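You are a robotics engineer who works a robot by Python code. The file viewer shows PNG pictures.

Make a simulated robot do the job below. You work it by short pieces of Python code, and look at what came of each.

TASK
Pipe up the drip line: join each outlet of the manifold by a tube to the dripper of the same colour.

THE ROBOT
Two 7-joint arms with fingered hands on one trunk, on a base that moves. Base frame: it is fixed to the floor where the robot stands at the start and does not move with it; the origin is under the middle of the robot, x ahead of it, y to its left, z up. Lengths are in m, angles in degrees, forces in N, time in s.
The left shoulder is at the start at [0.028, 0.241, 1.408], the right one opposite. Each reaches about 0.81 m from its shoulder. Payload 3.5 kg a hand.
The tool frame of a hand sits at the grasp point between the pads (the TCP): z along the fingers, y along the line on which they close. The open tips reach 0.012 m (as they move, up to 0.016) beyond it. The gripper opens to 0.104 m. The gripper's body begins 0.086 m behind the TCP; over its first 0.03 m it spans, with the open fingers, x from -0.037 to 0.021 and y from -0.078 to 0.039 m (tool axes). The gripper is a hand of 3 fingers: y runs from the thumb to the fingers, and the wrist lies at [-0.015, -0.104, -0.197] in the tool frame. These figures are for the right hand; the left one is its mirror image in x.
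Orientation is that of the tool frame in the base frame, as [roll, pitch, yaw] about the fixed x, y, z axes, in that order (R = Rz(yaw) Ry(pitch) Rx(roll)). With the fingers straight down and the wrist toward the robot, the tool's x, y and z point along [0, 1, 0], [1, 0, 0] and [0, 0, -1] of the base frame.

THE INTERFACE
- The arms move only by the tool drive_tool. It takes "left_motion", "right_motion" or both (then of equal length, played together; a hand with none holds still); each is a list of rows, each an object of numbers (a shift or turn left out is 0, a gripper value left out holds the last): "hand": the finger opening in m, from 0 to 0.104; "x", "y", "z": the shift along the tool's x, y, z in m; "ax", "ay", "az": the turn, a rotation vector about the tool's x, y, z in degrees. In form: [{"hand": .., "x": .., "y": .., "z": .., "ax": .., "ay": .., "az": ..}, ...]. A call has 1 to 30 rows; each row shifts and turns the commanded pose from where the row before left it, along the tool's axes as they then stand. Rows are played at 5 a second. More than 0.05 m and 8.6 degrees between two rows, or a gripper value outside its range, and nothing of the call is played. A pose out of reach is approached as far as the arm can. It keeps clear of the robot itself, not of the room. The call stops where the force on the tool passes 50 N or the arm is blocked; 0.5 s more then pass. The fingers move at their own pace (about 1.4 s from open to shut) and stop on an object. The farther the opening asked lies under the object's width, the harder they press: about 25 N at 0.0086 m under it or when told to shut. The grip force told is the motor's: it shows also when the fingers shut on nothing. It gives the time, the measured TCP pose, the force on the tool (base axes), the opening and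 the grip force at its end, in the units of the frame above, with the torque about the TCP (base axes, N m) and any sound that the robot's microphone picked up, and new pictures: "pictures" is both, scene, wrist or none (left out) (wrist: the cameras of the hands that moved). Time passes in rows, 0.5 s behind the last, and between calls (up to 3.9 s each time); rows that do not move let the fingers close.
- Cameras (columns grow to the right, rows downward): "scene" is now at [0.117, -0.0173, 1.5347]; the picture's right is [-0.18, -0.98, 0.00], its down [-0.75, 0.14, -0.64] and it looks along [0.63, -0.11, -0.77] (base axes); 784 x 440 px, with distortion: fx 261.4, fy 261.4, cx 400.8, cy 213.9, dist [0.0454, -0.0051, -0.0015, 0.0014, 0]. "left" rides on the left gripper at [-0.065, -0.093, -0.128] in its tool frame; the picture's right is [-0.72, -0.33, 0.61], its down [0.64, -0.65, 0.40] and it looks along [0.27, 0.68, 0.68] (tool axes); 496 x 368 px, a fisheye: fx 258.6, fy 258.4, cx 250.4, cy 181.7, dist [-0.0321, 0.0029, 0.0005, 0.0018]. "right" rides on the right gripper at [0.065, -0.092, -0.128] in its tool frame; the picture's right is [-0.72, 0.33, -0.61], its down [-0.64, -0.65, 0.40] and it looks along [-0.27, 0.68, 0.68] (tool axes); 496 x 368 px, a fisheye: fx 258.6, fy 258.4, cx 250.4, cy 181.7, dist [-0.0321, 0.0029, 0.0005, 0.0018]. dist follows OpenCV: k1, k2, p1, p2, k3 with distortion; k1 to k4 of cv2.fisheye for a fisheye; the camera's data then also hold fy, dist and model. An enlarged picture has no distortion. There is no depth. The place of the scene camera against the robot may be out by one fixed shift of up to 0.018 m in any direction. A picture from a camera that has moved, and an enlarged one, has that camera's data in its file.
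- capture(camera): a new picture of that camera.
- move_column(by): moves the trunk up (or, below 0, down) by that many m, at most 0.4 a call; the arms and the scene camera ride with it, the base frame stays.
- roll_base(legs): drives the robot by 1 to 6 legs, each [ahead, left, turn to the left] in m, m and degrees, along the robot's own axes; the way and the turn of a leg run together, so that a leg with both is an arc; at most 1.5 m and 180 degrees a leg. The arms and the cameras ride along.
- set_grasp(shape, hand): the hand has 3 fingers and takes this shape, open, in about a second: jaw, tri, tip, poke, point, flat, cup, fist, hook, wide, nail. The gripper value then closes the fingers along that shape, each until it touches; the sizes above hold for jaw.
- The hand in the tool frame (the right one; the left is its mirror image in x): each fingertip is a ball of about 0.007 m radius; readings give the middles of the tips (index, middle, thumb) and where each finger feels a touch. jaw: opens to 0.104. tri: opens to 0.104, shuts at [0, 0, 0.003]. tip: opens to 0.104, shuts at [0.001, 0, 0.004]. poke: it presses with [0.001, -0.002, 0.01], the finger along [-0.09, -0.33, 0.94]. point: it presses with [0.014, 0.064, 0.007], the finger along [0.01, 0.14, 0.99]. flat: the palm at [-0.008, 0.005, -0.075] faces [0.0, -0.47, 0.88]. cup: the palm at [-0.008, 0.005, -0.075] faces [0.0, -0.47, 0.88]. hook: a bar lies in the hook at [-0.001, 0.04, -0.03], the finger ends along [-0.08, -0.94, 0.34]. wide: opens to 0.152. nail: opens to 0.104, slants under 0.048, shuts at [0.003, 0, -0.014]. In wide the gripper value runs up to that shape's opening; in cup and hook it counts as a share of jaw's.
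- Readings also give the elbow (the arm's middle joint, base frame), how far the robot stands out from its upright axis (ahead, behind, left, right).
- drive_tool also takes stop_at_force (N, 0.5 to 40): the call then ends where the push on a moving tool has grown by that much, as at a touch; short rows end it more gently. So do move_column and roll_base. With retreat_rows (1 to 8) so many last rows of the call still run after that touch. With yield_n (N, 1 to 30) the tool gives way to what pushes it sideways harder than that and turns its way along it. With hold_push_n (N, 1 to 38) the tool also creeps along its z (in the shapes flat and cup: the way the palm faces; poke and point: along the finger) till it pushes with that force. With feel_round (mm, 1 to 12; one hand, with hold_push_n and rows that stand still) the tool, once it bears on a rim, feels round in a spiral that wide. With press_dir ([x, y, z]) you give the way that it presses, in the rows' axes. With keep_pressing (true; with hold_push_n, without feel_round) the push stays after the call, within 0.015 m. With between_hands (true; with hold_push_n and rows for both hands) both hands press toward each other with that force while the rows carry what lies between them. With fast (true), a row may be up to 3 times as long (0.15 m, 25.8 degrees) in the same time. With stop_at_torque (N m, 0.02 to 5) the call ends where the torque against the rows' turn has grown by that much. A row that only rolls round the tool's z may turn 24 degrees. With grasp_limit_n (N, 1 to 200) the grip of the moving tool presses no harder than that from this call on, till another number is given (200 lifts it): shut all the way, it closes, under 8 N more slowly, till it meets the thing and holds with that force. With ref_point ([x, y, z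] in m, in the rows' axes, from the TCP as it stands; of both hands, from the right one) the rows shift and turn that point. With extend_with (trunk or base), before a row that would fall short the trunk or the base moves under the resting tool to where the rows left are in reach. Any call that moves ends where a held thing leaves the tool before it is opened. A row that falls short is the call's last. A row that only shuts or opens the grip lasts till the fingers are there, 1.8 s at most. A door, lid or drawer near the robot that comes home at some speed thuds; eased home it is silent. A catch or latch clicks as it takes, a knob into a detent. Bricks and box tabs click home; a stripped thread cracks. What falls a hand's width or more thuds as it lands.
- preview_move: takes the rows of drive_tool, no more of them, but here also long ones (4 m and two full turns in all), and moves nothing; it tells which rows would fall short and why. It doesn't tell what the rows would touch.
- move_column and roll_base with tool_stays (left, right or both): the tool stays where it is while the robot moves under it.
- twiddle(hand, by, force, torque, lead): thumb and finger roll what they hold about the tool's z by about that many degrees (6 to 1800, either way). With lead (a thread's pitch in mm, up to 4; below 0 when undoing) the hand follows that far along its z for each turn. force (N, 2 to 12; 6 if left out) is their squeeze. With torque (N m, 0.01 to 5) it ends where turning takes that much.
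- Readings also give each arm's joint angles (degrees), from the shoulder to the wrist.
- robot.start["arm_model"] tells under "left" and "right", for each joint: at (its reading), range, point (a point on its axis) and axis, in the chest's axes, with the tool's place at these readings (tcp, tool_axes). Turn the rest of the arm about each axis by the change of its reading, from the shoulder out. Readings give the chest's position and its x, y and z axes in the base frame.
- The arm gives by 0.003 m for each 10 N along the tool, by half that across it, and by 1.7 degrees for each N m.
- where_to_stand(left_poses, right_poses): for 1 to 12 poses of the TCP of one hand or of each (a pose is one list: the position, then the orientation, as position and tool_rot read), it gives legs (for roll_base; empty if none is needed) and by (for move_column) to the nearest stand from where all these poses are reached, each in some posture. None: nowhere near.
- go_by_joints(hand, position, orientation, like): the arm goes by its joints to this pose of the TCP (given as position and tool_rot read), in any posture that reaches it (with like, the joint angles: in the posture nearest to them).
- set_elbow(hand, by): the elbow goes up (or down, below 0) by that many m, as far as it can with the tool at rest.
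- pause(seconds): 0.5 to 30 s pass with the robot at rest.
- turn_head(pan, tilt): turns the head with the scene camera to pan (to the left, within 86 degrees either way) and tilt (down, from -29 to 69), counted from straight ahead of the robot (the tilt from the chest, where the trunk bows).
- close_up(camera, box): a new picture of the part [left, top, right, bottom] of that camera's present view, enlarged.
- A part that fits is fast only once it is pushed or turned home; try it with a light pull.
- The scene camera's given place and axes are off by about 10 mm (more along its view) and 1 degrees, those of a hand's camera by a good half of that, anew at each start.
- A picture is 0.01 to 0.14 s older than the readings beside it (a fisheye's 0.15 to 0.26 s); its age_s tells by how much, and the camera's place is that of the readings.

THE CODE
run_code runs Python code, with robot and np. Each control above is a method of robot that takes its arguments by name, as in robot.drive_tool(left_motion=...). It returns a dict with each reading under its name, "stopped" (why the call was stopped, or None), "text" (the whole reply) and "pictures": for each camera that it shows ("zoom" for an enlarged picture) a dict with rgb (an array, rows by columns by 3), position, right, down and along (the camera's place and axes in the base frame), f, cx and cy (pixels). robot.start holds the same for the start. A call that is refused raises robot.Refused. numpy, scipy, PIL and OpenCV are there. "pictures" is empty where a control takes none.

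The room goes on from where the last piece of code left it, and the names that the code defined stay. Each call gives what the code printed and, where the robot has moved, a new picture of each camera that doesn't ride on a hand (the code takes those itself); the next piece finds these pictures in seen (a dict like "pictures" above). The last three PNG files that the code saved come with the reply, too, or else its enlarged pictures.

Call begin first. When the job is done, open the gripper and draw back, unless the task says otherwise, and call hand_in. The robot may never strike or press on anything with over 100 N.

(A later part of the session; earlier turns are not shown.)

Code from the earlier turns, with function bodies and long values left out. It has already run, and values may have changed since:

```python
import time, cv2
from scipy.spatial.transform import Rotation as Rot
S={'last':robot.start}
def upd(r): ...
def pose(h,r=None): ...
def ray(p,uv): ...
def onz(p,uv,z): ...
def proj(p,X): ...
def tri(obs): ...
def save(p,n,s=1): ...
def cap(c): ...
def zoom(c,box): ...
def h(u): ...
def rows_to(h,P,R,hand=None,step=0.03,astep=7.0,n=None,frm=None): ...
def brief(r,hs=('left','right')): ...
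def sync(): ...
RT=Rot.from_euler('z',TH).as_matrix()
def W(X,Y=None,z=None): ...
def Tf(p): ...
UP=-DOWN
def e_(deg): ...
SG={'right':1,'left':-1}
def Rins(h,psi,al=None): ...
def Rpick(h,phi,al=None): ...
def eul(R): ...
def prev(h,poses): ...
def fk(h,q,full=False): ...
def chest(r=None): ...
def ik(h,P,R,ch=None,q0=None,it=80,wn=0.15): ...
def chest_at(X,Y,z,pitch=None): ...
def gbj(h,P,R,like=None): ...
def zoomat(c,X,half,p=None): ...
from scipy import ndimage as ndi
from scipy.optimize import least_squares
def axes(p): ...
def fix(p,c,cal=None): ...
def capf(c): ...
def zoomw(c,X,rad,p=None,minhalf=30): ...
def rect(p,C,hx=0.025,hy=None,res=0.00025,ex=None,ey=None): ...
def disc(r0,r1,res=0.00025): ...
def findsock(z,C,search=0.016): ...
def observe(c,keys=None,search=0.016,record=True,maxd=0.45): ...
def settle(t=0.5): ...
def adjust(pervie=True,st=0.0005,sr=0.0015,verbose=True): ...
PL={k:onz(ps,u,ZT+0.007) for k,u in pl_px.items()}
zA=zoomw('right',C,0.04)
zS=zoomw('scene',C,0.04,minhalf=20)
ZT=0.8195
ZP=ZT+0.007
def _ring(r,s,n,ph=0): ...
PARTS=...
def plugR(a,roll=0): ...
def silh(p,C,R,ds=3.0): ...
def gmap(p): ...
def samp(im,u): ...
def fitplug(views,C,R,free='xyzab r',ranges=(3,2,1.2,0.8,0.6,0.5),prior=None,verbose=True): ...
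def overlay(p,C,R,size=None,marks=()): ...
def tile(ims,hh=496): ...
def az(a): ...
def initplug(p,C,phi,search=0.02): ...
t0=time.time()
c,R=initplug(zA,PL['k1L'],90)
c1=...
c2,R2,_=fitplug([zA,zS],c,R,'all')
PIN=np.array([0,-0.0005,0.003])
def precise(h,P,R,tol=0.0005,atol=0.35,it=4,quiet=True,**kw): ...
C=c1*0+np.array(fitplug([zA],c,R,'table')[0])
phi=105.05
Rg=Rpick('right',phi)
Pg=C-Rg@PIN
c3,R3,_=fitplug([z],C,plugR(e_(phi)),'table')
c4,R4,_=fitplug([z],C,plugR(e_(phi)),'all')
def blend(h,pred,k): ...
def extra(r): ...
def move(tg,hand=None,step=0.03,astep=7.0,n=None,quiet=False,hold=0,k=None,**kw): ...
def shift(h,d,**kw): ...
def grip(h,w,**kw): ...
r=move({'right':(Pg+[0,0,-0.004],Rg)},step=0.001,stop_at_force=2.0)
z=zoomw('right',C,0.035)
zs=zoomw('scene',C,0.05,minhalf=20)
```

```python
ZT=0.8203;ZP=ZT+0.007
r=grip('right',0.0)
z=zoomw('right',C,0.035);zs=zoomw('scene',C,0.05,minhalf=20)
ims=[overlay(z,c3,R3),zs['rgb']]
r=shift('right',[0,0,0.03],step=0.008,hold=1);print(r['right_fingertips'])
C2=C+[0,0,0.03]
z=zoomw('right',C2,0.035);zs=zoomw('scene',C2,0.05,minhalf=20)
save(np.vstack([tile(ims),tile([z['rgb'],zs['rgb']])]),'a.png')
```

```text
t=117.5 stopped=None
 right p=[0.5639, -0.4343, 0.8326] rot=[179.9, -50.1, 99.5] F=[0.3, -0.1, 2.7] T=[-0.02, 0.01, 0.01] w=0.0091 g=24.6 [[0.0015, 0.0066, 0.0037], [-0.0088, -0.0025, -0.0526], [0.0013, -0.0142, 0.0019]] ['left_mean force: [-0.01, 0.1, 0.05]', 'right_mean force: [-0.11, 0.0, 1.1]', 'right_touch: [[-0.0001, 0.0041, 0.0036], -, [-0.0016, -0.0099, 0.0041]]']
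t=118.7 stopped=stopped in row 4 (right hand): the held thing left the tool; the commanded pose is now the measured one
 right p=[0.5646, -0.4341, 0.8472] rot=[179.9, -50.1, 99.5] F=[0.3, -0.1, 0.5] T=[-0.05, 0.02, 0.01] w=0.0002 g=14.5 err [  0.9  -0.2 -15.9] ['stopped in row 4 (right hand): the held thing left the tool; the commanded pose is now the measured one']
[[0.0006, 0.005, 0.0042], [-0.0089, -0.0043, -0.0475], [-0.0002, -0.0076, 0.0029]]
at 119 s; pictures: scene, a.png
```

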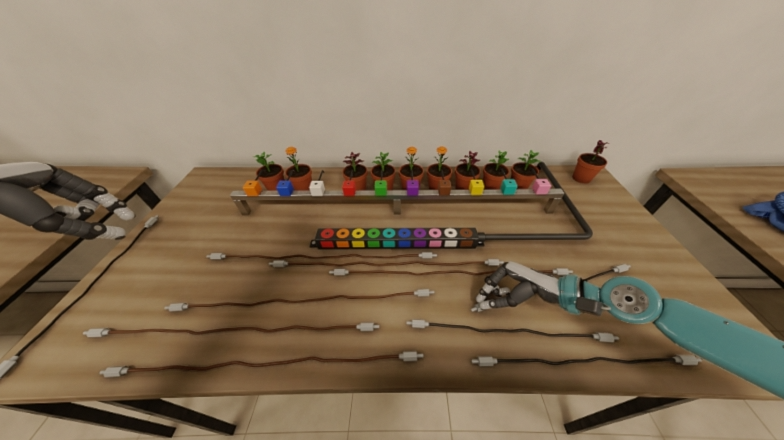

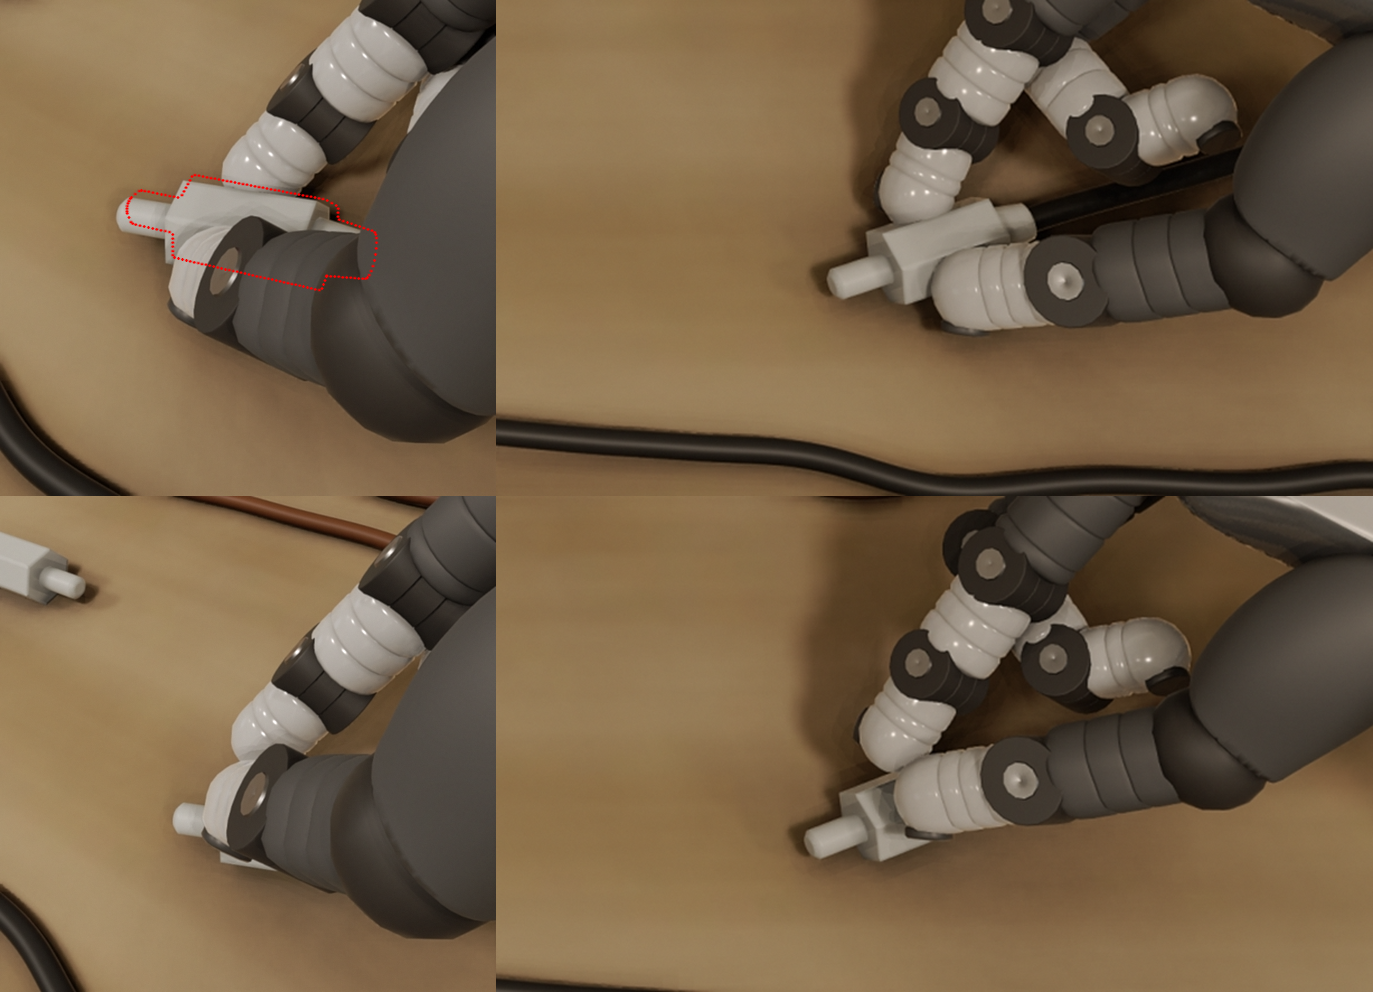

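```python
r=grip('right',0.03)
r=shift('right',[0,0,-0.008],step=0.004,hold=2)
def tipsw(h,r=None):
    r=r or S['last'];P,R=pose(h,r);return P+np.array(r[h+'_fingertips'])@R.T
def drawballs(p,Xs,rad=0.007):
    im=p['rgb'].copy()
    for X in Xs:
        u=proj(p,X);rr=rad*p['f']/((X-p['position'])@p['along']);cv2.circle(im,(int(u[0]),int(u[1])),int(rr),(0,255,0),1,cv2.LINE_AA)
    return im
z=zoomw('right',C,0.035);zs=zoomw('scene',C,0.04,minhalf=20)
T=tipsw('right');print(Tf(T))
save(tile([drawballs(z,T),drawballs(zs,T)],700),'a.png')
```

```text
t=122.5 stopped=None
 right p=[0.5641, -0.433, 0.8491] rot=[179.9, -50.1, 99.5] F=[-1.0, -0.3, 0.8] T=[-0.03, -0.01, 0.0] w=0.0260 g=0.1 [[0.0007, 0.0215, 0.0042], [-0.0089, -0.0043, -0.0475], [0.0004, -0.023, 0.0034]] ['left_mean force: [0.13, 0.07, -0.02]', 'right_mean force: [0.13, -0.02, 0.03]']
t=123.6 stopped=None
 right p=[0.5642, -0.434, 0.8407] rot=[179.9, -50.1, 99.5] F=[-1.3, 0.4, -0.5] T=[-0.03, -0.02, -0.01] w=0.0260 g=0.0 err [-0.4  0.1  1.5] ['left_mean force: [0.24, -0.01, -0.32]', 'right_mean force: [0.12, -0.09, -0.1]']
[[ 0.5715 -0.1428  0.8386]
 [ 0.5584 -0.1937  0.8643]
 [ 0.5287 -0.1551  0.8388]]
at 124 s; pictures: scene, a.png
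```

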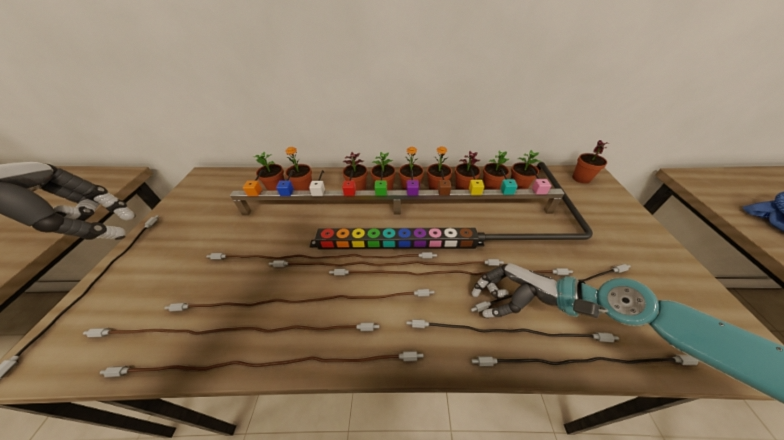

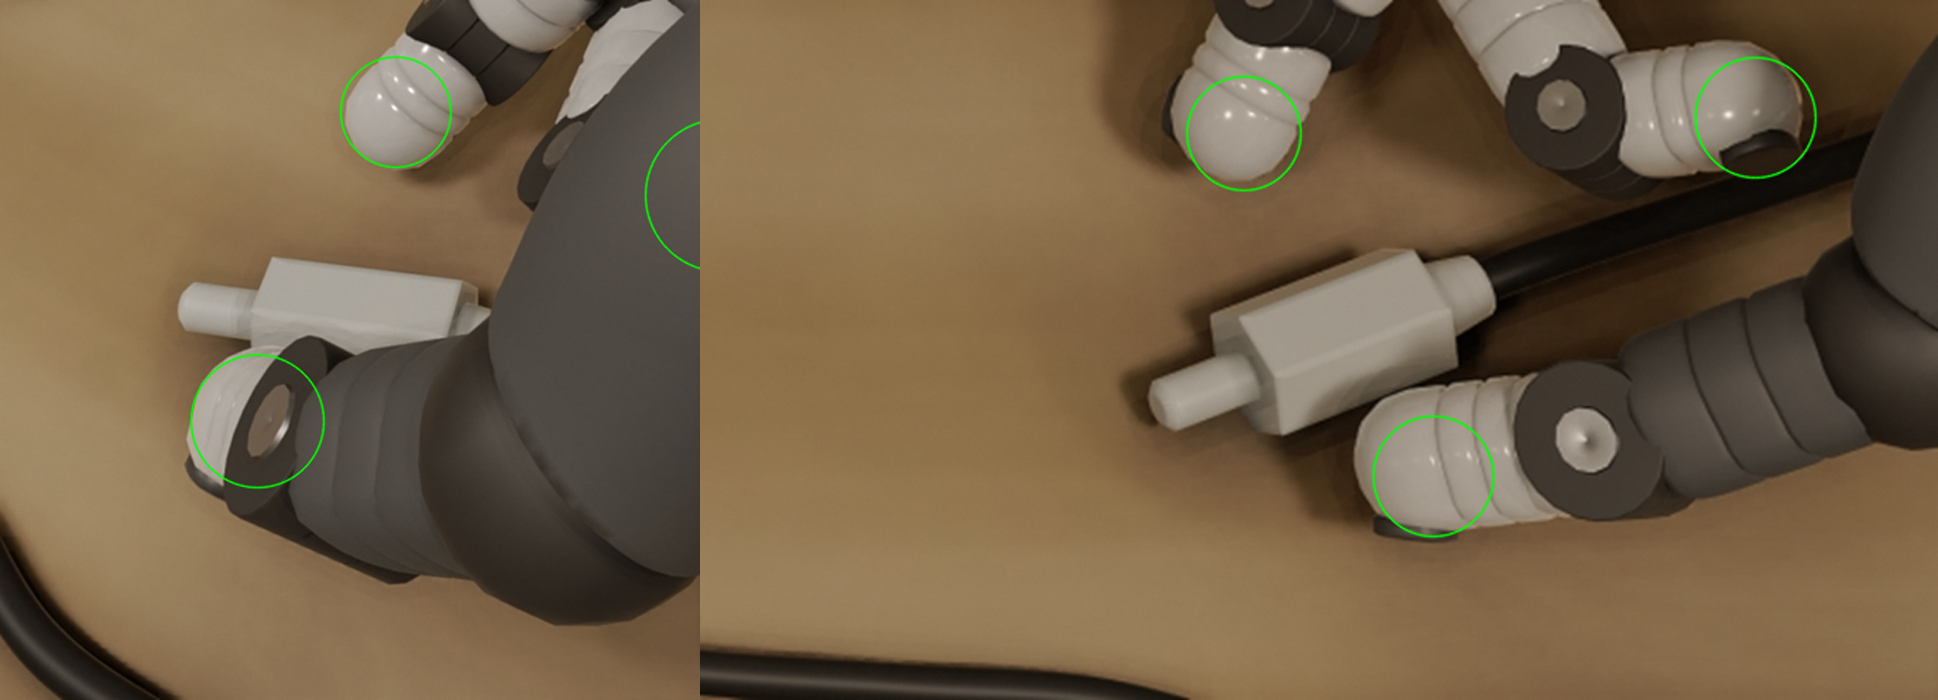

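```python
def meanF(r,h):
    return np.array(r.get(h+'_mean force',r[h+'_wrist_force']))
def locate(h,C,phi,search=0.02,show=False):
    z=zoomw(h,C,0.04);ini=initplug(z,C,phi,search)
    c,R=ini if ini is not None else (np.r_[C[:2],ZP],plugR(e_(phi)))
    c,R,info=fitplug([z],c,R,'table',verbose=False);print('plug',Tf(c),round(az(R[:,0]),1),info,'init ok' if ini is not None else 'no blob')
    S['ov']=overlay(z,c,R);return c,az(R[:,0])
r=move({'right':(Pg+RT@np.array([0.03,-0.02,0.05]),Rg)},hand={'right':0.034},hold=2,quiet=True)
C,phi=locate('right',C,105)
for al in [50,25,0,65]:
    Rg=Rpick('right',phi,al);Pg=C-Rg@PIN
    move({'right':(Pg+[0,0,0.03],Rg)},quiet=True);move({'right':(Pg+[0,0,0.009],Rg)},step=0.01,quiet=True)
    for dz in [7,5,4,3,2,1,0,-1,-2,-3]:
        r=move({'right':(Pg+[0,0,dz/1000],Rg)},hold=3,quiet=True,k=0.05);F=meanF(r,'right');T=tipsw('right')
        print(al,dz,'tcp %.1f'%((pose('right')[0][2]-Pg[2])*1000),'F',F,'tips above axis',((T[[0,2],2]-ZP)*1000).round(1),r.get('right_touch'))
        if F[2]>4: break
    move({'right':(Pg+[0,0,0.03],Rg)},quiet=True)
```

```text
['left_mean force: [0.25, -0.5, -0.06]', 'right_mean force: [0.19, -0.32, 0.51]']
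plug [ 0.5496 -0.1518  0.8273] 109.6 [(np.float64(0.76), 158)] init ok
['left_mean force: [0.42, 0.05, 0.02]', 'right_mean force: [0.41, 0.13, -0.11]']
50 7 tcp 7.7 F [ 0.41  0.13 -0.11] tips above axis [6.5 7.3] None
['left_mean force: [-0.04, -0.25, -0.12]', 'right_mean force: [0.29, -0.01, 0.28]']
50 5 tcp 5.7 F [ 0.29 -0.01  0.28] tips above axis [4.5 5.3] None
['left_mean force: [-0.03, 0.0, -0.29]', 'right_mean force: [-0.05, -0.11, -0.05]']
50 4 tcp 2.9 F [-0.05 -0.11 -0.05] tips above axis [1.7 2.5] None
['left_mean force: [0.09, 0.07, 0.09]', 'right_mean force: [0.07, 0.01, 0.09]']
50 3 tcp 3.7 F [0.07 0.01 0.09] tips above axis [2.5 3.3] None
['left_mean force: [-0.16, -0.04, 0.07]', 'right_mean force: [0.35, -0.49, 0.78]']
50 2 tcp 2.6 F [ 0.35 -0.49  0.78] tips above axis [1.4 3.5] None
['left_mean force: [0.18, -0.16, -0.23]', 'right_mean force: [-0.28, 0.46, 1.37]', 'right_touch: [-, -, [-0.0052, -0.0272, 0.0112]]']
50 1 tcp 2.3 F [-0.28  0.46  1.37] tips above axis [2.5 3.6] [None, None, [-0.0052, -0.0272, 0.0112]]
['left_mean force: [-0.03, -0.11, -0.27]', 'right_mean force: [-0.14, 0.09, 3.06]', 'right_touch: [-, -, [-0.0059, -0.0266, 0.0118]]']
50 0 tcp 2.5 F [-0.14  0.09  3.06] tips above axis [2.7 3.8] [None, None, [-0.0059, -0.0266, 0.0118]]
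['left_mean force: [-0.23, -0.01, -0.28]', 'right_mean force: [-1.07, -1.84, 7.04]', 'right_touch: [-, -, [-0.0039, -0.0271, 0.0124]]']
50 -1 tcp 1.1 F [-1.07 -1.84  7.04] tips above axis [1.2 2.5] [None, None, [-0.0039, -0.0271, 0.0124]]
['left_mean force: [-0.04, -0.02, -0.01]', 'right_mean force: [-0.16, -0.28, -0.18]']
25 7 tcp 7.6 F [-0.16 -0.28 -0.18] tips above axis [7.8 7.6] None
['left_mean force: [-0.11, -0.29, -0.4]', 'right_mean force: [-0.04, -0.04, 0.21]']
25 5 tcp 5.5 F [-0.04 -0.04  0.21] tips above axis [5.7 5.5] None
['left_mean force: [0.15, 0.1, 0.01]', 'right_mean force: [-0.21, 0.17, 0.24]']
25 4 tcp 3.8 F [-0.21  0.17  0.24] tips above axis [4.  3.7] None
['left_mean force: [-0.01, 0.05, 0.03]', 'right_mean force: [-0.15, -0.29, 0.29]', 'right_touch: [-, -, [-0.0061, -0.0274, 0.0119]]']
25 3 tcp 2.7 F [-0.15 -0.29  0.29] tips above axis [2.9 2.6] [None, None, [-0.0061, -0.0274, 0.0119]]
['left_mean force: [-0.1, 0.01, -0.06]', 'right_mean force: [0.2, -0.47, 2.38]', 'right_touch: [-, -, [-0.0061, -0.027, 0.0119]]']
25 2 tcp 2.5 F [ 0.2  -0.47  2.38] tips above axis [2.7 2.5] [None, None, [-0.0061, -0.027, 0.0119]]
['left_mean force: [-0.14, 0.25, 0.17]', 'right_mean force: [-0.13, -0.74, 4.86]', 'right_touch: [-, -, [-0.005, -0.0274, 0.0118]]']
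25 1 tcp 3.8 F [-0.13 -0.74  4.86] tips above axis [4.  3.8] [None, None, [-0.005, -0.0274, 0.0118]]
['left_mean force: [0.21, -0.21, -0.19]', 'right_mean force: [0.24, 0.13, -0.15]']
0 7 tcp 6.6 F [ 0.24  0.13 -0.15] tips above axis [7.  6.4] None
['left_mean force: [-0.26, 0.27, -0.15]', 'right_mean force: [-0.16, -0.16, -0.19]']
0 5 tcp 4.4 F [-0.16 -0.16 -0.19] tips above axis [4.8 4.2] None
['left_mean force: [-0.09, -0.12, 0.02]', 'right_mean force: [0.15, -0.22, 0.17]']
0 4 tcp 4.0 F [ 0.15 -0.22  0.17] tips above axis [4.3 3.9] None
['left_mean force: [-0.16, 0.02, 0.13]', 'right_mean force: [-0.17, 0.5, 0.16]']
0 3 tcp 4.1 F [-0.17  0.5   0.16] tips above axis [4.4 4. ] None
['left_mean force: [0.13, 0.07, -0.04]', 'right_mean force: [-0.09, -0.19, 0.08]']
0 2 tcp 1.2 F [-0.09 -0.19  0.08] tips above axis [1.5 1.1] None
['left_mean force: [-0.08, -0.19, 0.06]', 'right_mean force: [-0.19, -0.41, 2.24]', 'right_touch: [-, -, [0.0023, -0.0287, 0.0114]]']
0 1 tcp 0.9 F [-0.19 -0.41  2.24] tips above axis [1.1 0.9] [None, None, [0.0023, -0.0287, 0.0114]]
['left_mean force: [0.13, 0.18, -0.05]', 'right_mean force: [0.06, -0.66, 3.81]', 'right_touch: [[0.0023, 0.0252, 0.0121], -, -]']
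0 0 tcp 1.2 F [ 0.06 -0.66  3.81] tips above axis [0.5 1.1] [[0.0023, 0.0252, 0.0121], None, None]
['left_mean force: [-0.21, -0.11, 0.29]', 'right_mean force: [-1.39, 0.07, 6.56]', 'right_touch: [[0.0026, 0.0267, 0.012], -, [0.0038, -0.0296, 0.0121]]']
0 -1 tcp 2.0 F [-1.39  0.07  6.56] tips above axis [1.3 1.9] [[0.0026, 0.0267, 0.012], None, [0.0038, -0.0296, 0.0121]]
['left_mean force: [-0.29, -0.26, -0.01]', 'right_mean force: [-0.15, -0.15, 0.17]']
65 7 tcp 6.8 F [-0.15 -0.15  0.17] tips above axis [6.7 6.7] None
['left_mean force: [-0.13, 0.05, 0.37]', 'right_mean force: [0.13, 0.05, -0.03]']
65 5 tcp 6.2 F [ 0.13  0.05 -0.03] tips above axis [6.1 6.1] None
['left_mean force: [-0.02, 0.02, 0.3]', 'right_mean force: [0.04, -0.23, 0.04]']
65 4 tcp 2.7 F [ 0.04 -0.23  0.04] tips above axis [2.6 2.6] None
['left_mean force: [-0.04, 0.06, -0.05]', 'right_mean force: [0.07, -0.33, 0.32]']
65 3 tcp 3.6 F [ 0.07 -0.33  0.32] tips above axis [3.5 3.5] None
['left_mean force: [-0.02, -0.01, -0.24]', 'right_mean force: [0.19, 0.05, 0.37]']
65 2 tcp 2.8 F [0.19 0.05 0.37] tips above axis [2.7 2.7] None
['left_mean force: [0.15, -0.11, 0.16]', 'right_mean force: [-0.33, -0.07, 1.74]', 'right_touch: [[-0.0045, 0.0267, 0.0108], -, [-0.0046, -0.0268, 0.0115]]']
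65 1 tcp 0.9 F [-0.33 -0.07  1.74] tips above axis [0.8 2.1] [[-0.0045, 0.0267, 0.0108], None, [-0.0046, -0.0268, 0.0115]]
['left_mean force: [-0.15, -0.03, 0.27]', 'right_mean force: [-0.19, -0.37, 2.59]', 'right_touch: [-, -, [-0.0048, -0.0271, 0.012]]']
65 0 tcp 0.9 F [-0.19 -0.37  2.59] tips above axis [0.8 2.1] [None, None, [-0.0048, -0.0271, 0.012]]
['left_mean force: [0.01, -0.06, 0.04]', 'right_mean force: [-1.01, -0.45, 4.87]', 'right_touch: [[-0.0047, 0.0255, 0.0121], -, [-0.0047, -0.027, 0.0112]]']
65 -1 tcp 0.7 F [-1.01 -0.45  4.87] tips above axis [0.5 2. ] [[-0.0047, 0.0255, 0.0121], None, [-0.0047, -0.027, 0.0112]]
at 165 s; pictures: scene, 411_zoom.png
```

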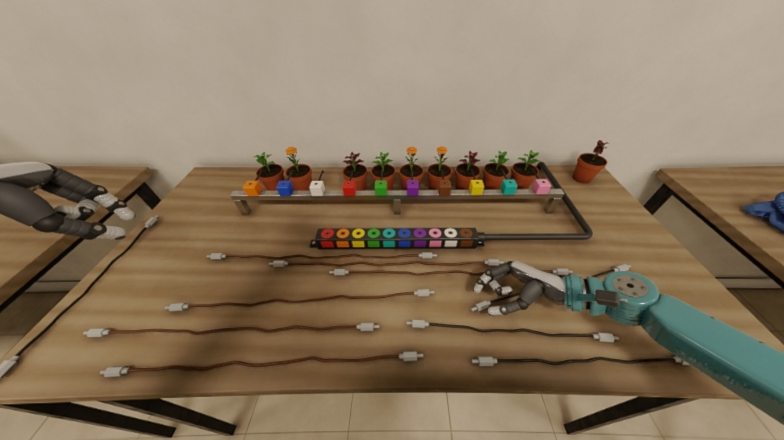

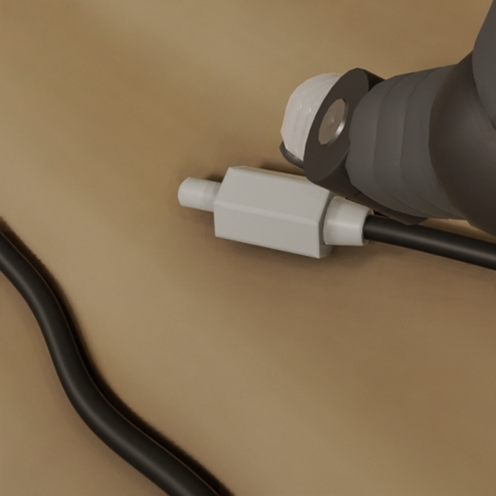

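```python
_extra=extra
def extra(r): return [l for l in _extra(r) if 'mean' not in l]
def pressdown(h,Pg,Rg,F0=2.5,start=4,lo=-5):
    dz=start
    while dz>=lo:
        r=move({h:(Pg+[0,0,dz/1000],Rg)},hold=3,quiet=True,k=0.0);F=meanF(r,h)
        if F[2]>F0: break
        dz-=1.5 if F[2]<0.8 else 0.8
    print('pressed at',round(dz,1),F,r.get(h+'_touch'),((tipsw(h)[[0,2],2]-ZP)*1000).round(1));return r
ALPHA=60
Rg=Rpick('right',phi);Pg=C-Rg@PIN
move({'right':(Pg+[0,0,0.02],Rg)},hand={'right':0.028},quiet=True);move({'right':(Pg+[0,0,0.008],Rg)},step=0.01,quiet=True)
pressdown('right',Pg,Rg)
r=grip('right',0.0,grasp_limit_n=8);print(((tipsw('right')[[0,2],2]-ZP)*1000).round(1))
z=zoomw('right',C,0.03);zs=zoomw('scene',C,0.04,minhalf=20)
ims=[z['rgb'],zs['rgb']]
r=shift('right',[0,0,0.02],step=0.005,hold=1);print(r['right_fingertips'])
C2=C+[0,0,0.02]
z=zoomw('right',C2,0.03);zs=zoomw('scene',C2,0.04,minhalf=20)
save(np.vstack([tile(ims),tile([z['rgb'],zs['rgb']])]),'a.png')
```

```text
pressed at 0.2 [0.09 0.46 2.82] [[-0.0055, 0.022, 0.0114], None, [-0.006, -0.0235, 0.012]] [1.4 1.4]
t=171.7 stopped=None
 right p=[0.5632, -0.4372, 0.8302] rot=[180.0, -59.9, 104.1] F=[1.0, -0.5, 2.9] T=[0.02, -0.02, 0.01] w=0.0055 g=6.4 [[0.0003, 0.0123, 0.0052], [-0.0089, -0.0045, -0.0476], [0.0015, -0.0152, 0.0039]] ['right_touch: [[-0.002, 0.0089, 0.0066], -, [-0.0025, -0.012, 0.0068]]']
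[0.6 2.2]
t=173.2 stopped=None
 right p=[0.5636, -0.4358, 0.8495] rot=[-179.8, -59.9, 103.9] F=[0.5, -0.5, -1.2] T=[0.03, 0.01, -0.01] w=0.0101 g=3.3 err [0.3 0.3 0.5] ['right_touch: [[-0.0019, 0.0059, 0.0055], -, [-0.0024, -0.0092, 0.0052]]']
[[0.0017, 0.0107, 0.0039], [-0.0092, -0.0043, -0.0546], [0.0013, -0.0153, 0.0026]]
at 173 s; pictures: scene, a.png
```

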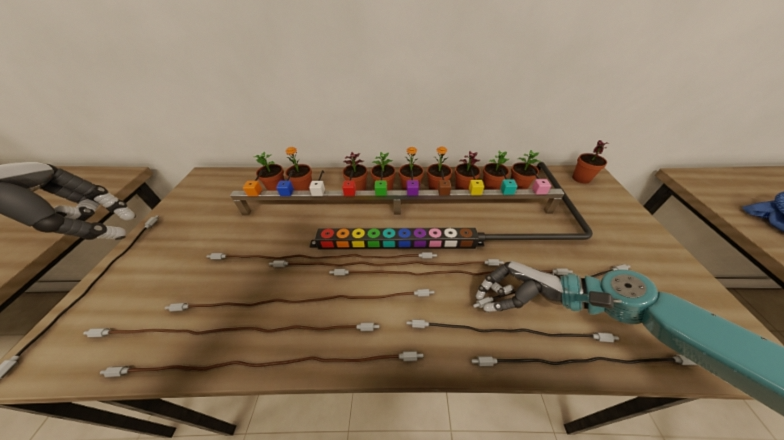

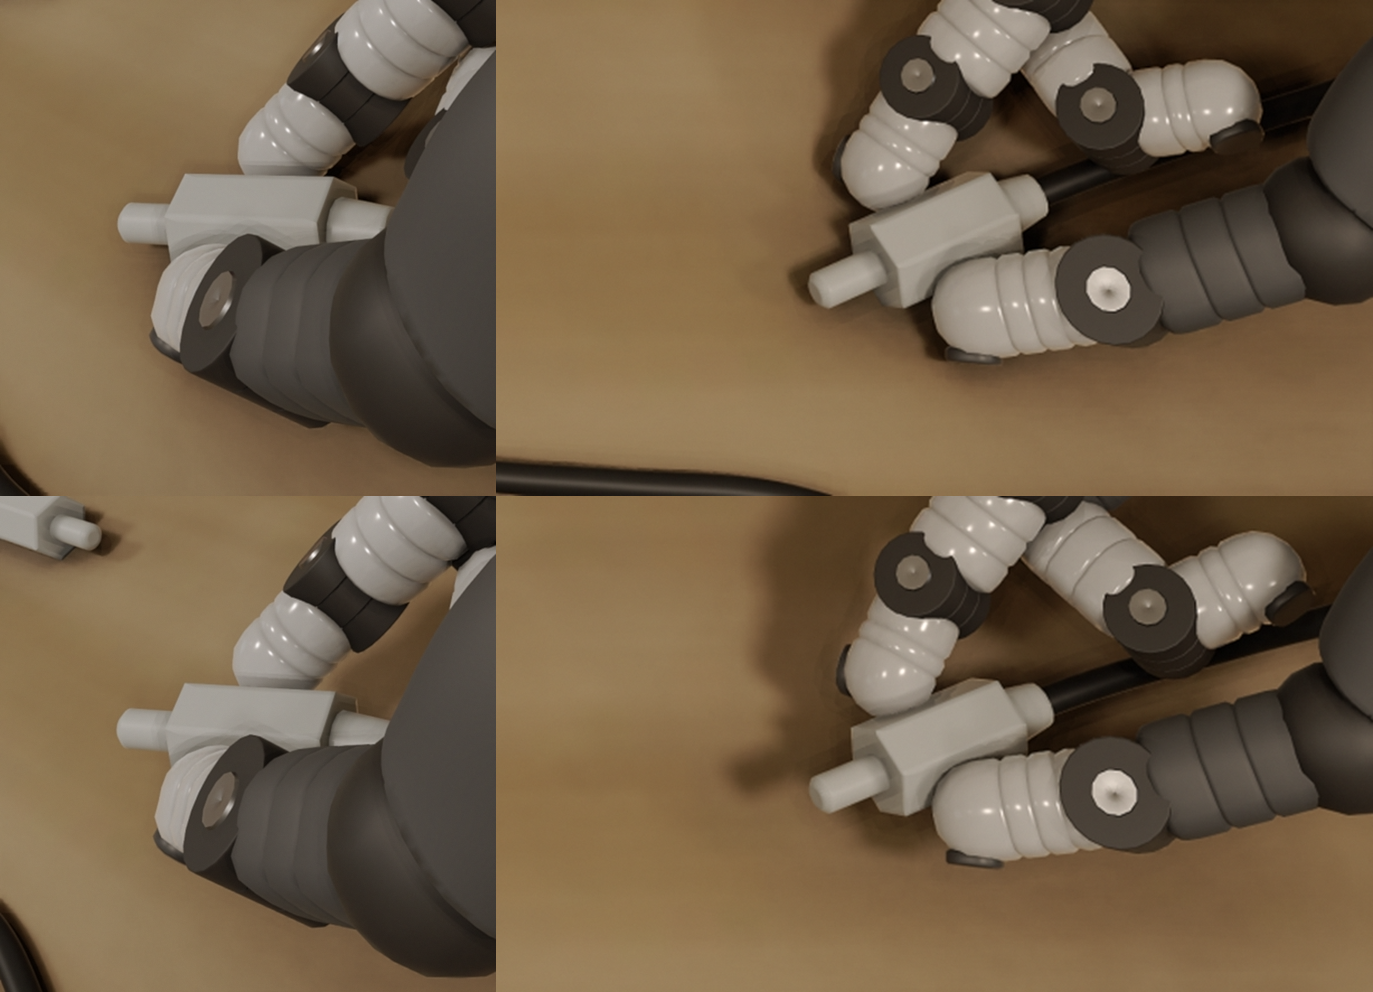

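```python
def intool(h,C,R,r=None):
    P,Rt=pose(h,r);return Rt.T@(C-P),Rt.T@R
cc,RR,_=fitplug([z],C2,plugR(e_(phi)),'all');cs,Rs,_=fitplug([zs],C2,plugR(e_(phi)),'all');cb,Rb,_=fitplug([z,zs],C2,plugR(e_(phi)),'all')
for c_,R_ in ((cc,RR),(cs,Rs),(cb,Rb)):
    a,b=intool('right',c_,R_);print(Tf(c_),a*1000,b[:,0],'roll',np.degrees(np.arcsin(R_[2,1])))
T=tipsw('right');print((T-cb)@Rb*1000)
save(tile([drawballs({**z,'rgb':overlay(z,cc,RR)},T),drawballs({**zs,'rgb':overlay(zs,cs,Rs)},T)],700),'a.png')
r=settle(2);print(brief(r,('right',)),r['right_fingertips'],extra(r))
```

```text
fit [(np.float64(0.5), 103)] med res mm 0.021
fit [(np.float64(0.38), 79)] med res mm 0.034
fit [(np.float64(0.4), 71), (np.float64(0.25), 55)] med res mm 0.052
[ 0.5517 -0.1476  0.8398] [-5.5845  2.515   9.7171] [ 0.5625 -0.0626  0.8244] roll -1.6929804934332984
[ 0.5539 -0.1547  0.8391] [-9.9234  2.2511  3.6486] [ 0.528  -0.026   0.8488] roll -1.7571190130976808
[ 0.5494 -0.1519  0.8447] [-2.9487 -1.1265  4.409 ] [0.3658 0.1066 0.9246] roll -6.619488188777486
[[  2.491  -12.0279   3.2953]
 [-57.1834  -4.5541  15.5088]
 [ -1.6301  13.5331   6.0341]]
t=175.3 stopped=None
 right p=[0.5634, -0.4359, 0.8493] rot=[-179.8, -59.9, 103.9] F=[0.2, -0.6, -0.5] T=[-0.02, -0.03, 0.02] w=0.0107 g=3.5 [[0.0017, 0.0107, 0.0039], [-0.0092, -0.0043, -0.0546], [0.0013, -0.0153, 0.0026]] ['right_touch: [[-0.0009, 0.0064, 0.0047], -, [-0.0007, -0.0102, 0.0059]]']
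at 175 s; pictures: scene, a.png
```

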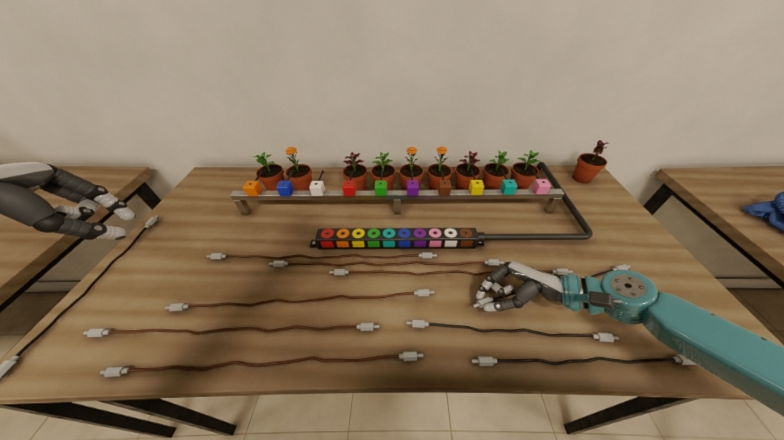

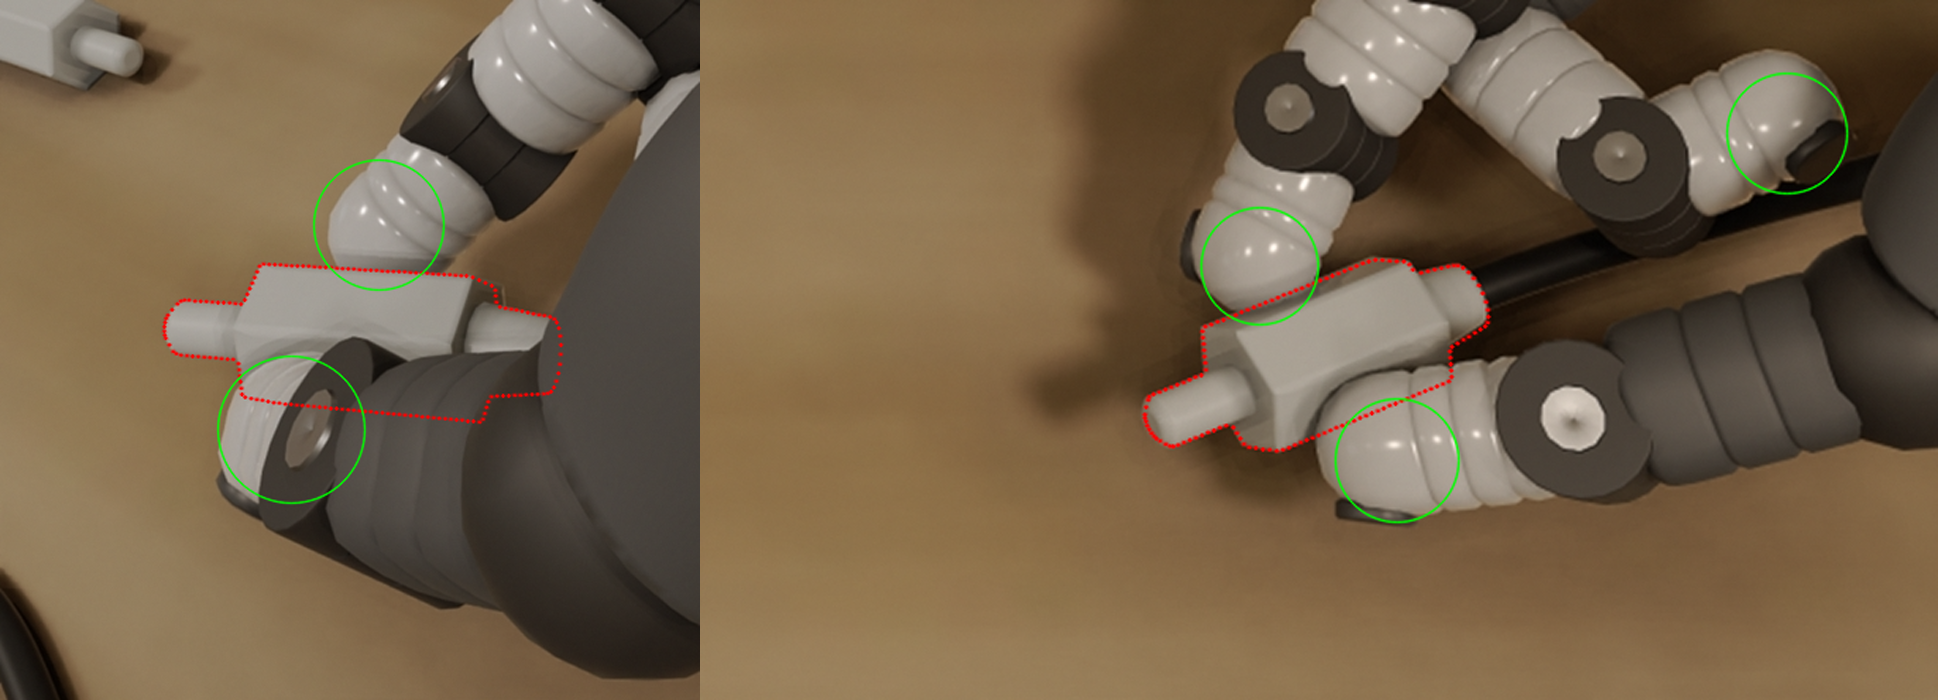

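```python
def plugtool(h,al=None):
    a=np.radians(ALPHA if al is None else al);ax=np.array([SG[h]*np.cos(a),0,np.sin(a)]);y=np.array([0,1.,0]);return np.stack([ax,y,np.cross(ax,y)],1)
HC=np.array([-0.003,-0.001,0.004])
def pics(h,C,name='a.png',rad=0.03,full=False):
    z=zoomw(h,C,rad);zs=zoomw('scene',C,rad*1.4,minhalf=20);save(tile([z['rgb'],zs['rgb']]),name);return z,zs
P,R=S['cmd']['right']
r=shift('right',[0,0,0.05],step=0.012)
P,R=S['cmd']['right']
r=move({'right':(P+[0.0,0,0.02],Rins('right',-30))},astep=5,hold=1);print(r['right_joint angles'],r['right_fingertips'])
P,R=pose('right');z,zs=pics('right',P+R@HC)
save(zoomw('scene',P+RT@np.array([0,-0.1,0]),0.16),'b.png')
```

```text
t=176.6 stopped=stopped in row 1 (right hand): the held thing left the tool; the commanded pose is now the measured one
 right p=[0.5635, -0.436, 0.8493] rot=[-179.8, -59.9, 103.9] F=[0.9, -0.6, 0.2] T=[0.01, -0.01, 0.03] w=0.0000 g=5.0 err [  0.1  -0.  -49.8] ['stopped in row 1 (right hand): the held thing left the tool; the commanded pose is now the measured one']
t=181.2 stopped=None
 right p=[0.5635, -0.437, 0.8694] rot=[179.6, 30.2, 144.3] F=[-0.2, 0.1, -0.9] T=[0.01, -0.01, 0.0] w=0.0000 g=7.9 err [ 0.  -1.   0.1] []
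[40.6, 52.2, -65.6, 132.9, 15.8, -62.6, 8.9] [[0.0021, 0.0035, 0.0044], [-0.0085, -0.0047, -0.0531], [-0.0009, -0.0074, 0.0046]]
at 182 s; pictures: scene, a.png, b.png
```

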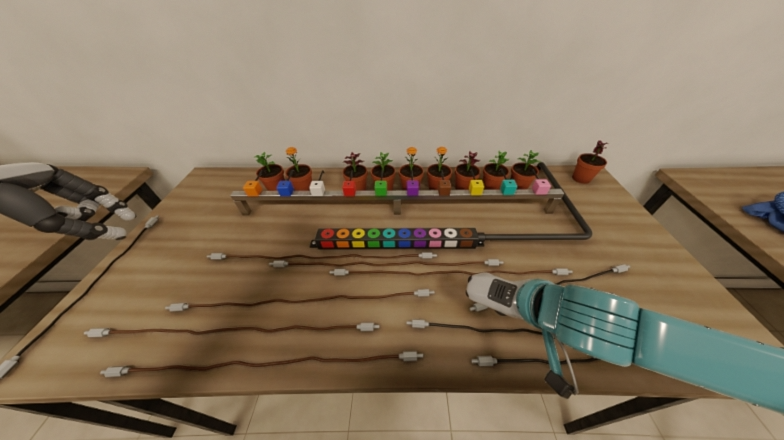

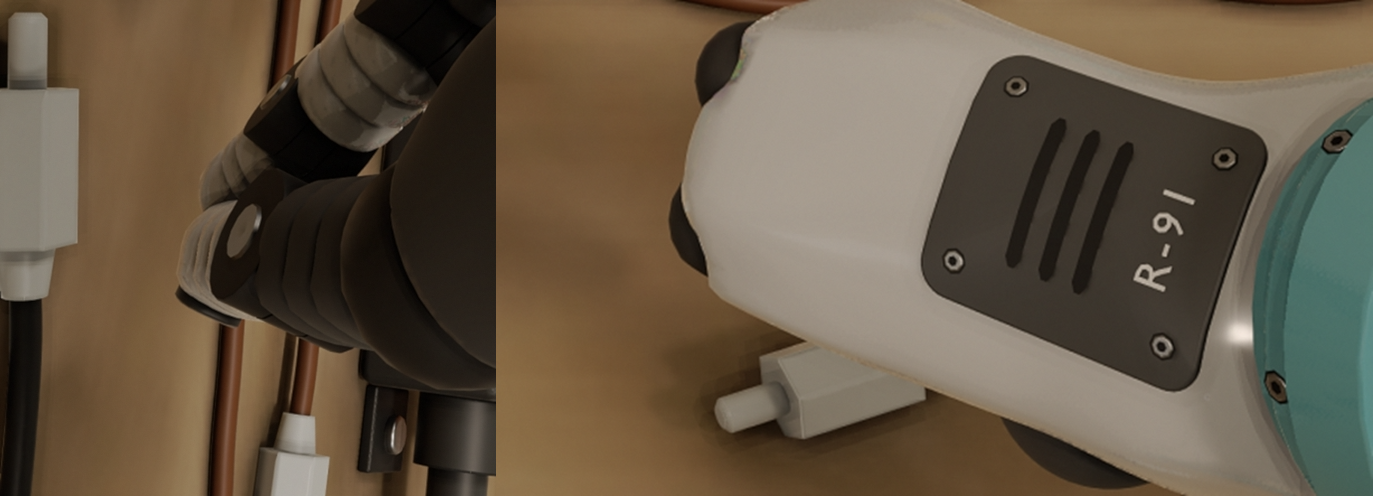

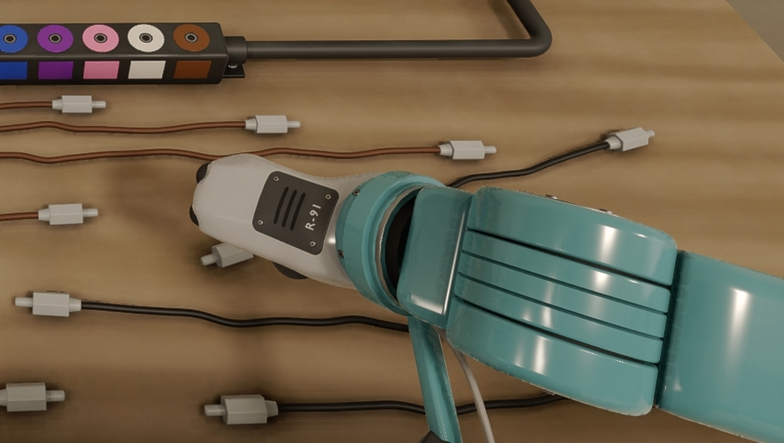

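```python
class Halt(Exception): pass
def chk(r):
    if r['stopped']: raise Halt(r['stopped'])
    return r
def look(h,C,phi,al=30,dz=0.06):
    Rg=Rpick(h,phi,al);P=np.r_[C[:2],ZP+dz]+e_(phi)*-0.02+Rg[:,1]*0.025
    chk(move({h:(P,Rg)},hold=2,quiet=True));return locate(h,C,phi)
ZT=0.8197;ZP=0.8267
shift('right',[0,0,0.04],quiet=True)
C,phi=look('right',C,108)
r=upd(robot.set_grasp(shape='nail',hand='right'));r=grip('right',0.027,grasp_limit_n=5)
tp=np.array(r['right_fingertips']);PN=(tp[0]+tp[2])/2;print(PN)
Rg=Rpick('right',phi,0);Pg=C-Rg@PN
chk(move({'right':(Pg+[0,0,0.03],Rg)},quiet=True));chk(move({'right':(Pg+[0,0,0.012],Rg)},step=0.01,quiet=True))
pressdown('right',Pg,Rg,start=8)
z,zs=pics('right',C,'a.png')
r=grip('right',0.0,grasp_limit_n=5,hold_push_n=3);sync();print(((tipsw('right')[[0,2],2]-ZP)*1000).round(1))
z,zs=pics('right',C,'b.png')
r=shift('right',[0,0,0.016],step=0.008,hold=2);print(r['right_fingertips'])
z,zs=pics('right',C+[0,0,0.016],'c.png')
```

```text
plug [ 0.5512 -0.15    0.8267] 106.6 [(np.float64(0.73), 165)] init ok
t=191.5 stopped=None
 right p=[0.5898, -0.448, 0.8868] rot=[180.0, -29.9, 102.5] F=[0.2, 0.0, 0.5] T=[-0.02, -0.04, 0.02] w=0.0273 g=0.0 [[0.0016, 0.0202, -0.0138], [-0.0089, -0.004, -0.0469], [0.0017, -0.0209, -0.0149]] []
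[ 0.0016 -0.0003 -0.0143]
pressed at -0.3 [ 0.43 -0.61  4.1 ] [[0.0054, 0.0162, -0.0071], None, None] [1.7 2.4]
t=200.9 stopped=None
 right p=[0.5641, -0.4321, 0.8145] rot=[-179.9, -0.2, 100.9] F=[1.6, 0.2, 2.8] T=[-0.02, 0.01, 0.0] w=0.0137 g=5.1 [[0.0029, 0.0123, -0.0137], [-0.008, -0.0043, -0.047], [0.0019, -0.0171, -0.0151]] ['right_touch: [[0.0045, 0.008, -0.009], -, [0.002, -0.0103, -0.0134]]']
[1.5 2.9]
t=202.1 stopped=None
 right p=[0.5637, -0.4331, 0.8275] rot=[-179.9, -0.2, 100.9] F=[-0.4, 0.1, 0.4] T=[0.0, 0.02, 0.04] w=0.0105 g=4.6 err [-0.4 -1.  -3. ] ['right_touch: [[0.0037, 0.0069, -0.0139], -, [0.003, -0.0088, -0.0126]]']
[[0.0042, 0.0124, -0.0125], [-0.0082, -0.0041, -0.0563], [0.0021, -0.0137, -0.0152]]
at 202 s; pictures: scene, a.png, b.png, c.png
```

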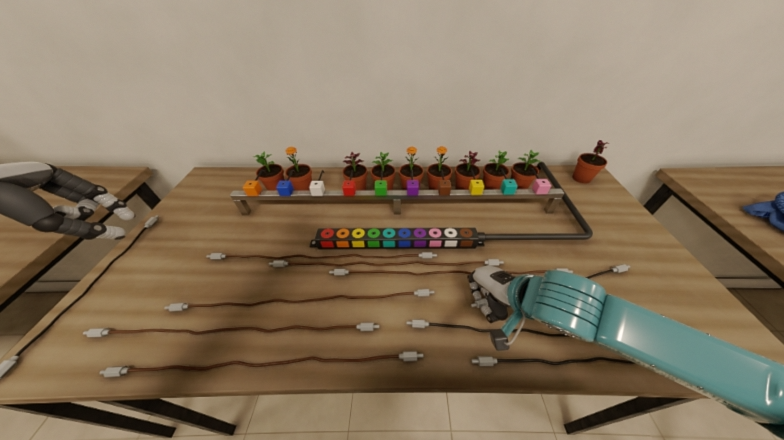

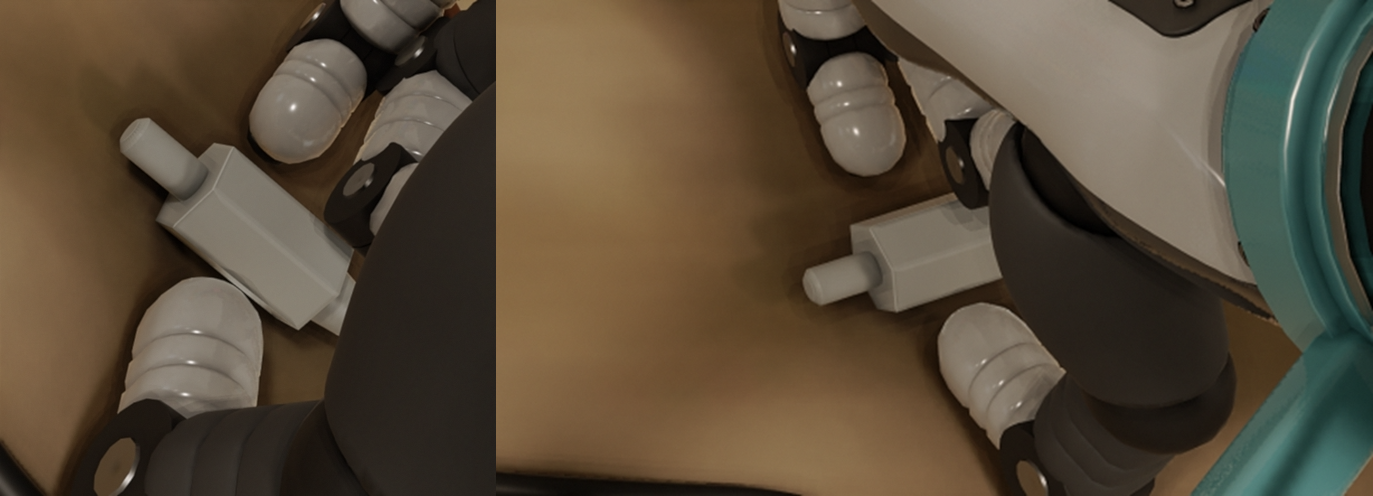

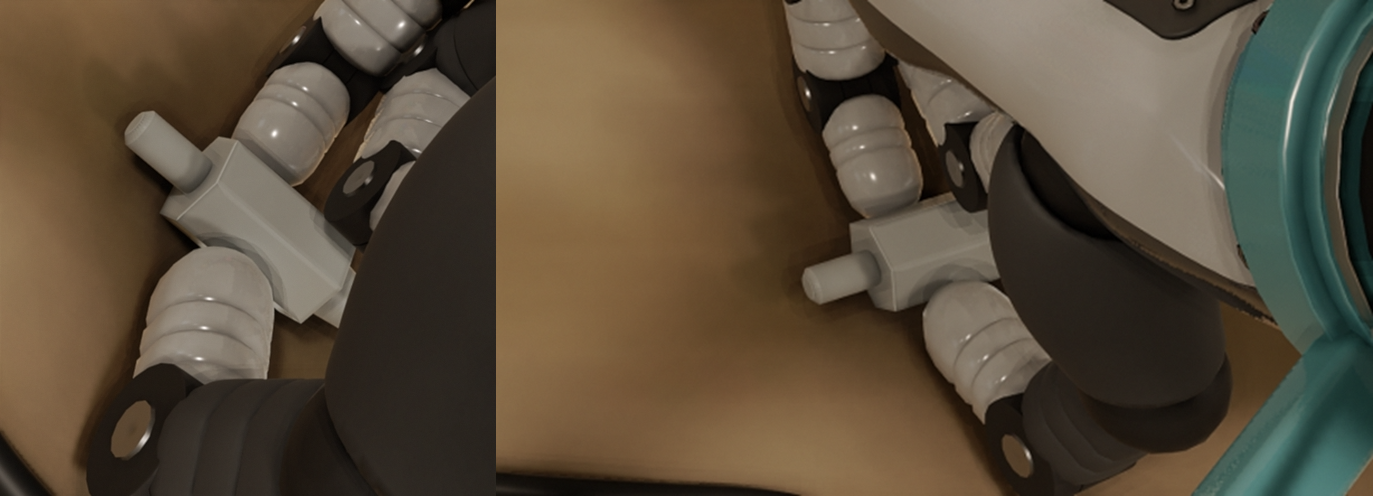

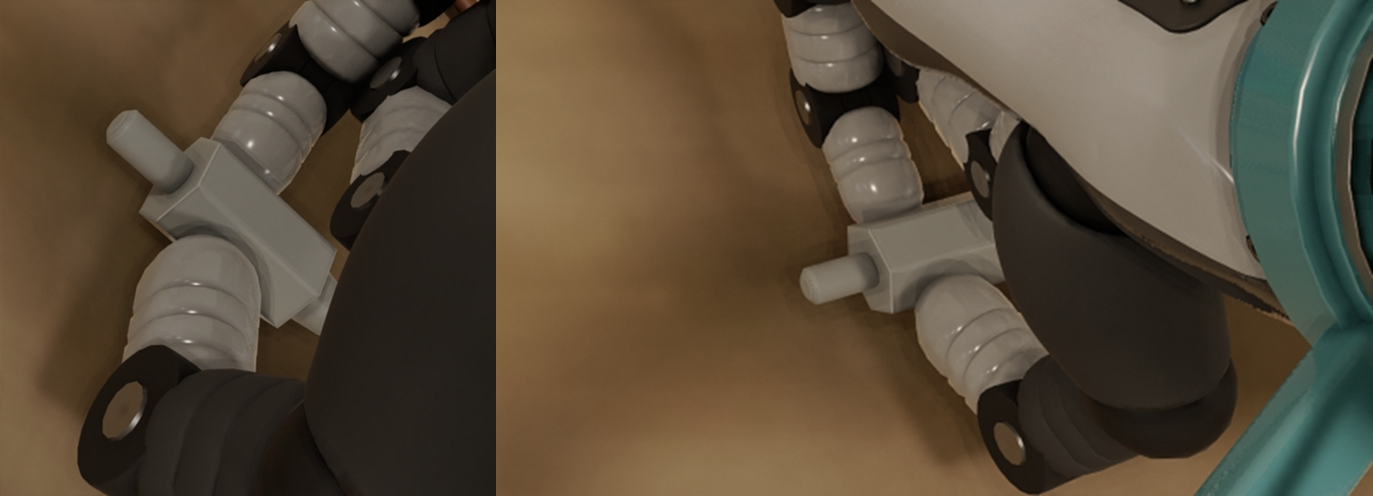

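```python
ims=[]
for F in [10,16,25]:
    r=grip('right',0.0,grasp_limit_n=F);r=settle(1.5);print('   ',r['right_grasp_force'],r['right_gripper_width'],r['right_fingertips'],extra(r))
    ims.append(zoomw('right',C+[0,0,0.016],0.03)['rgb'])
save(tile(ims),'a.png')
```

```text
t=202.7 stopped=None
 right p=[0.5638, -0.4331, 0.8274] rot=[-179.9, -0.2, 100.9] F=[0.2, -0.4, 0.1] T=[0.0, -0.01, 0.0] w=0.0099 g=10.2 [[0.0035, 0.01, -0.0142], [-0.0087, -0.0016, -0.058], [0.0027, -0.0157, -0.0156]] ['right_touch: [[0.003, 0.0063, -0.016], -, [0.0028, -0.0093, -0.0129]]']
    10.1 0.0096 [[0.0035, 0.01, -0.0142], [-0.0075, -0.0016, -0.0592], [0.0033, -0.0136, -0.0132]] ['right_touch: [[0.0027, 0.0054, -0.0169], -, [0.0041, -0.0083, -0.0128]]']
t=204.8 stopped=None
 right p=[0.5638, -0.4331, 0.8274] rot=[-179.9, -0.2, 100.9] F=[0.3, -0.1, 0.5] T=[0.03, -0.03, -0.01] w=0.0090 g=15.8 [[0.0055, 0.0107, -0.0141], [-0.0075, -0.0016, -0.0592], [0.0028, -0.014, -0.0149]] ['right_touch: [[0.0034, 0.0064, -0.0155], -, [0.0032, -0.0096, -0.0137]]']
    15.8 0.0089 [[0.0055, 0.0107, -0.0141], [-0.0075, -0.0016, -0.0592], [0.0028, -0.014, -0.0149]] ['right_touch: [[0.0041, 0.0063, -0.0152], -, [0.0026, -0.0089, -0.0144]]']
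t=206.9 stopped=None
 right p=[0.5637, -0.4331, 0.8274] rot=[-179.9, -0.2, 100.9] F=[0.1, 0.0, 0.6] T=[0.02, 0.02, -0.02] w=0.0076 g=24.5 [[0.0035, 0.01, -0.0146], [-0.0075, -0.0016, -0.0592], [0.0042, -0.0135, -0.0152]] ['right_touch: [[0.0036, 0.0057, -0.0142], -, [0.0029, -0.0096, -0.015]]']
    24.9 0.0072 [[0.0035, 0.01, -0.0146], [-0.0075, -0.0016, -0.0592], [0.0042, -0.0135, -0.0152]] ['right_touch: [[0.0038, 0.0059, -0.014], -, [0.0038, -0.0088, -0.0142]]']
at 208 s; pictures: scene, a.png
```

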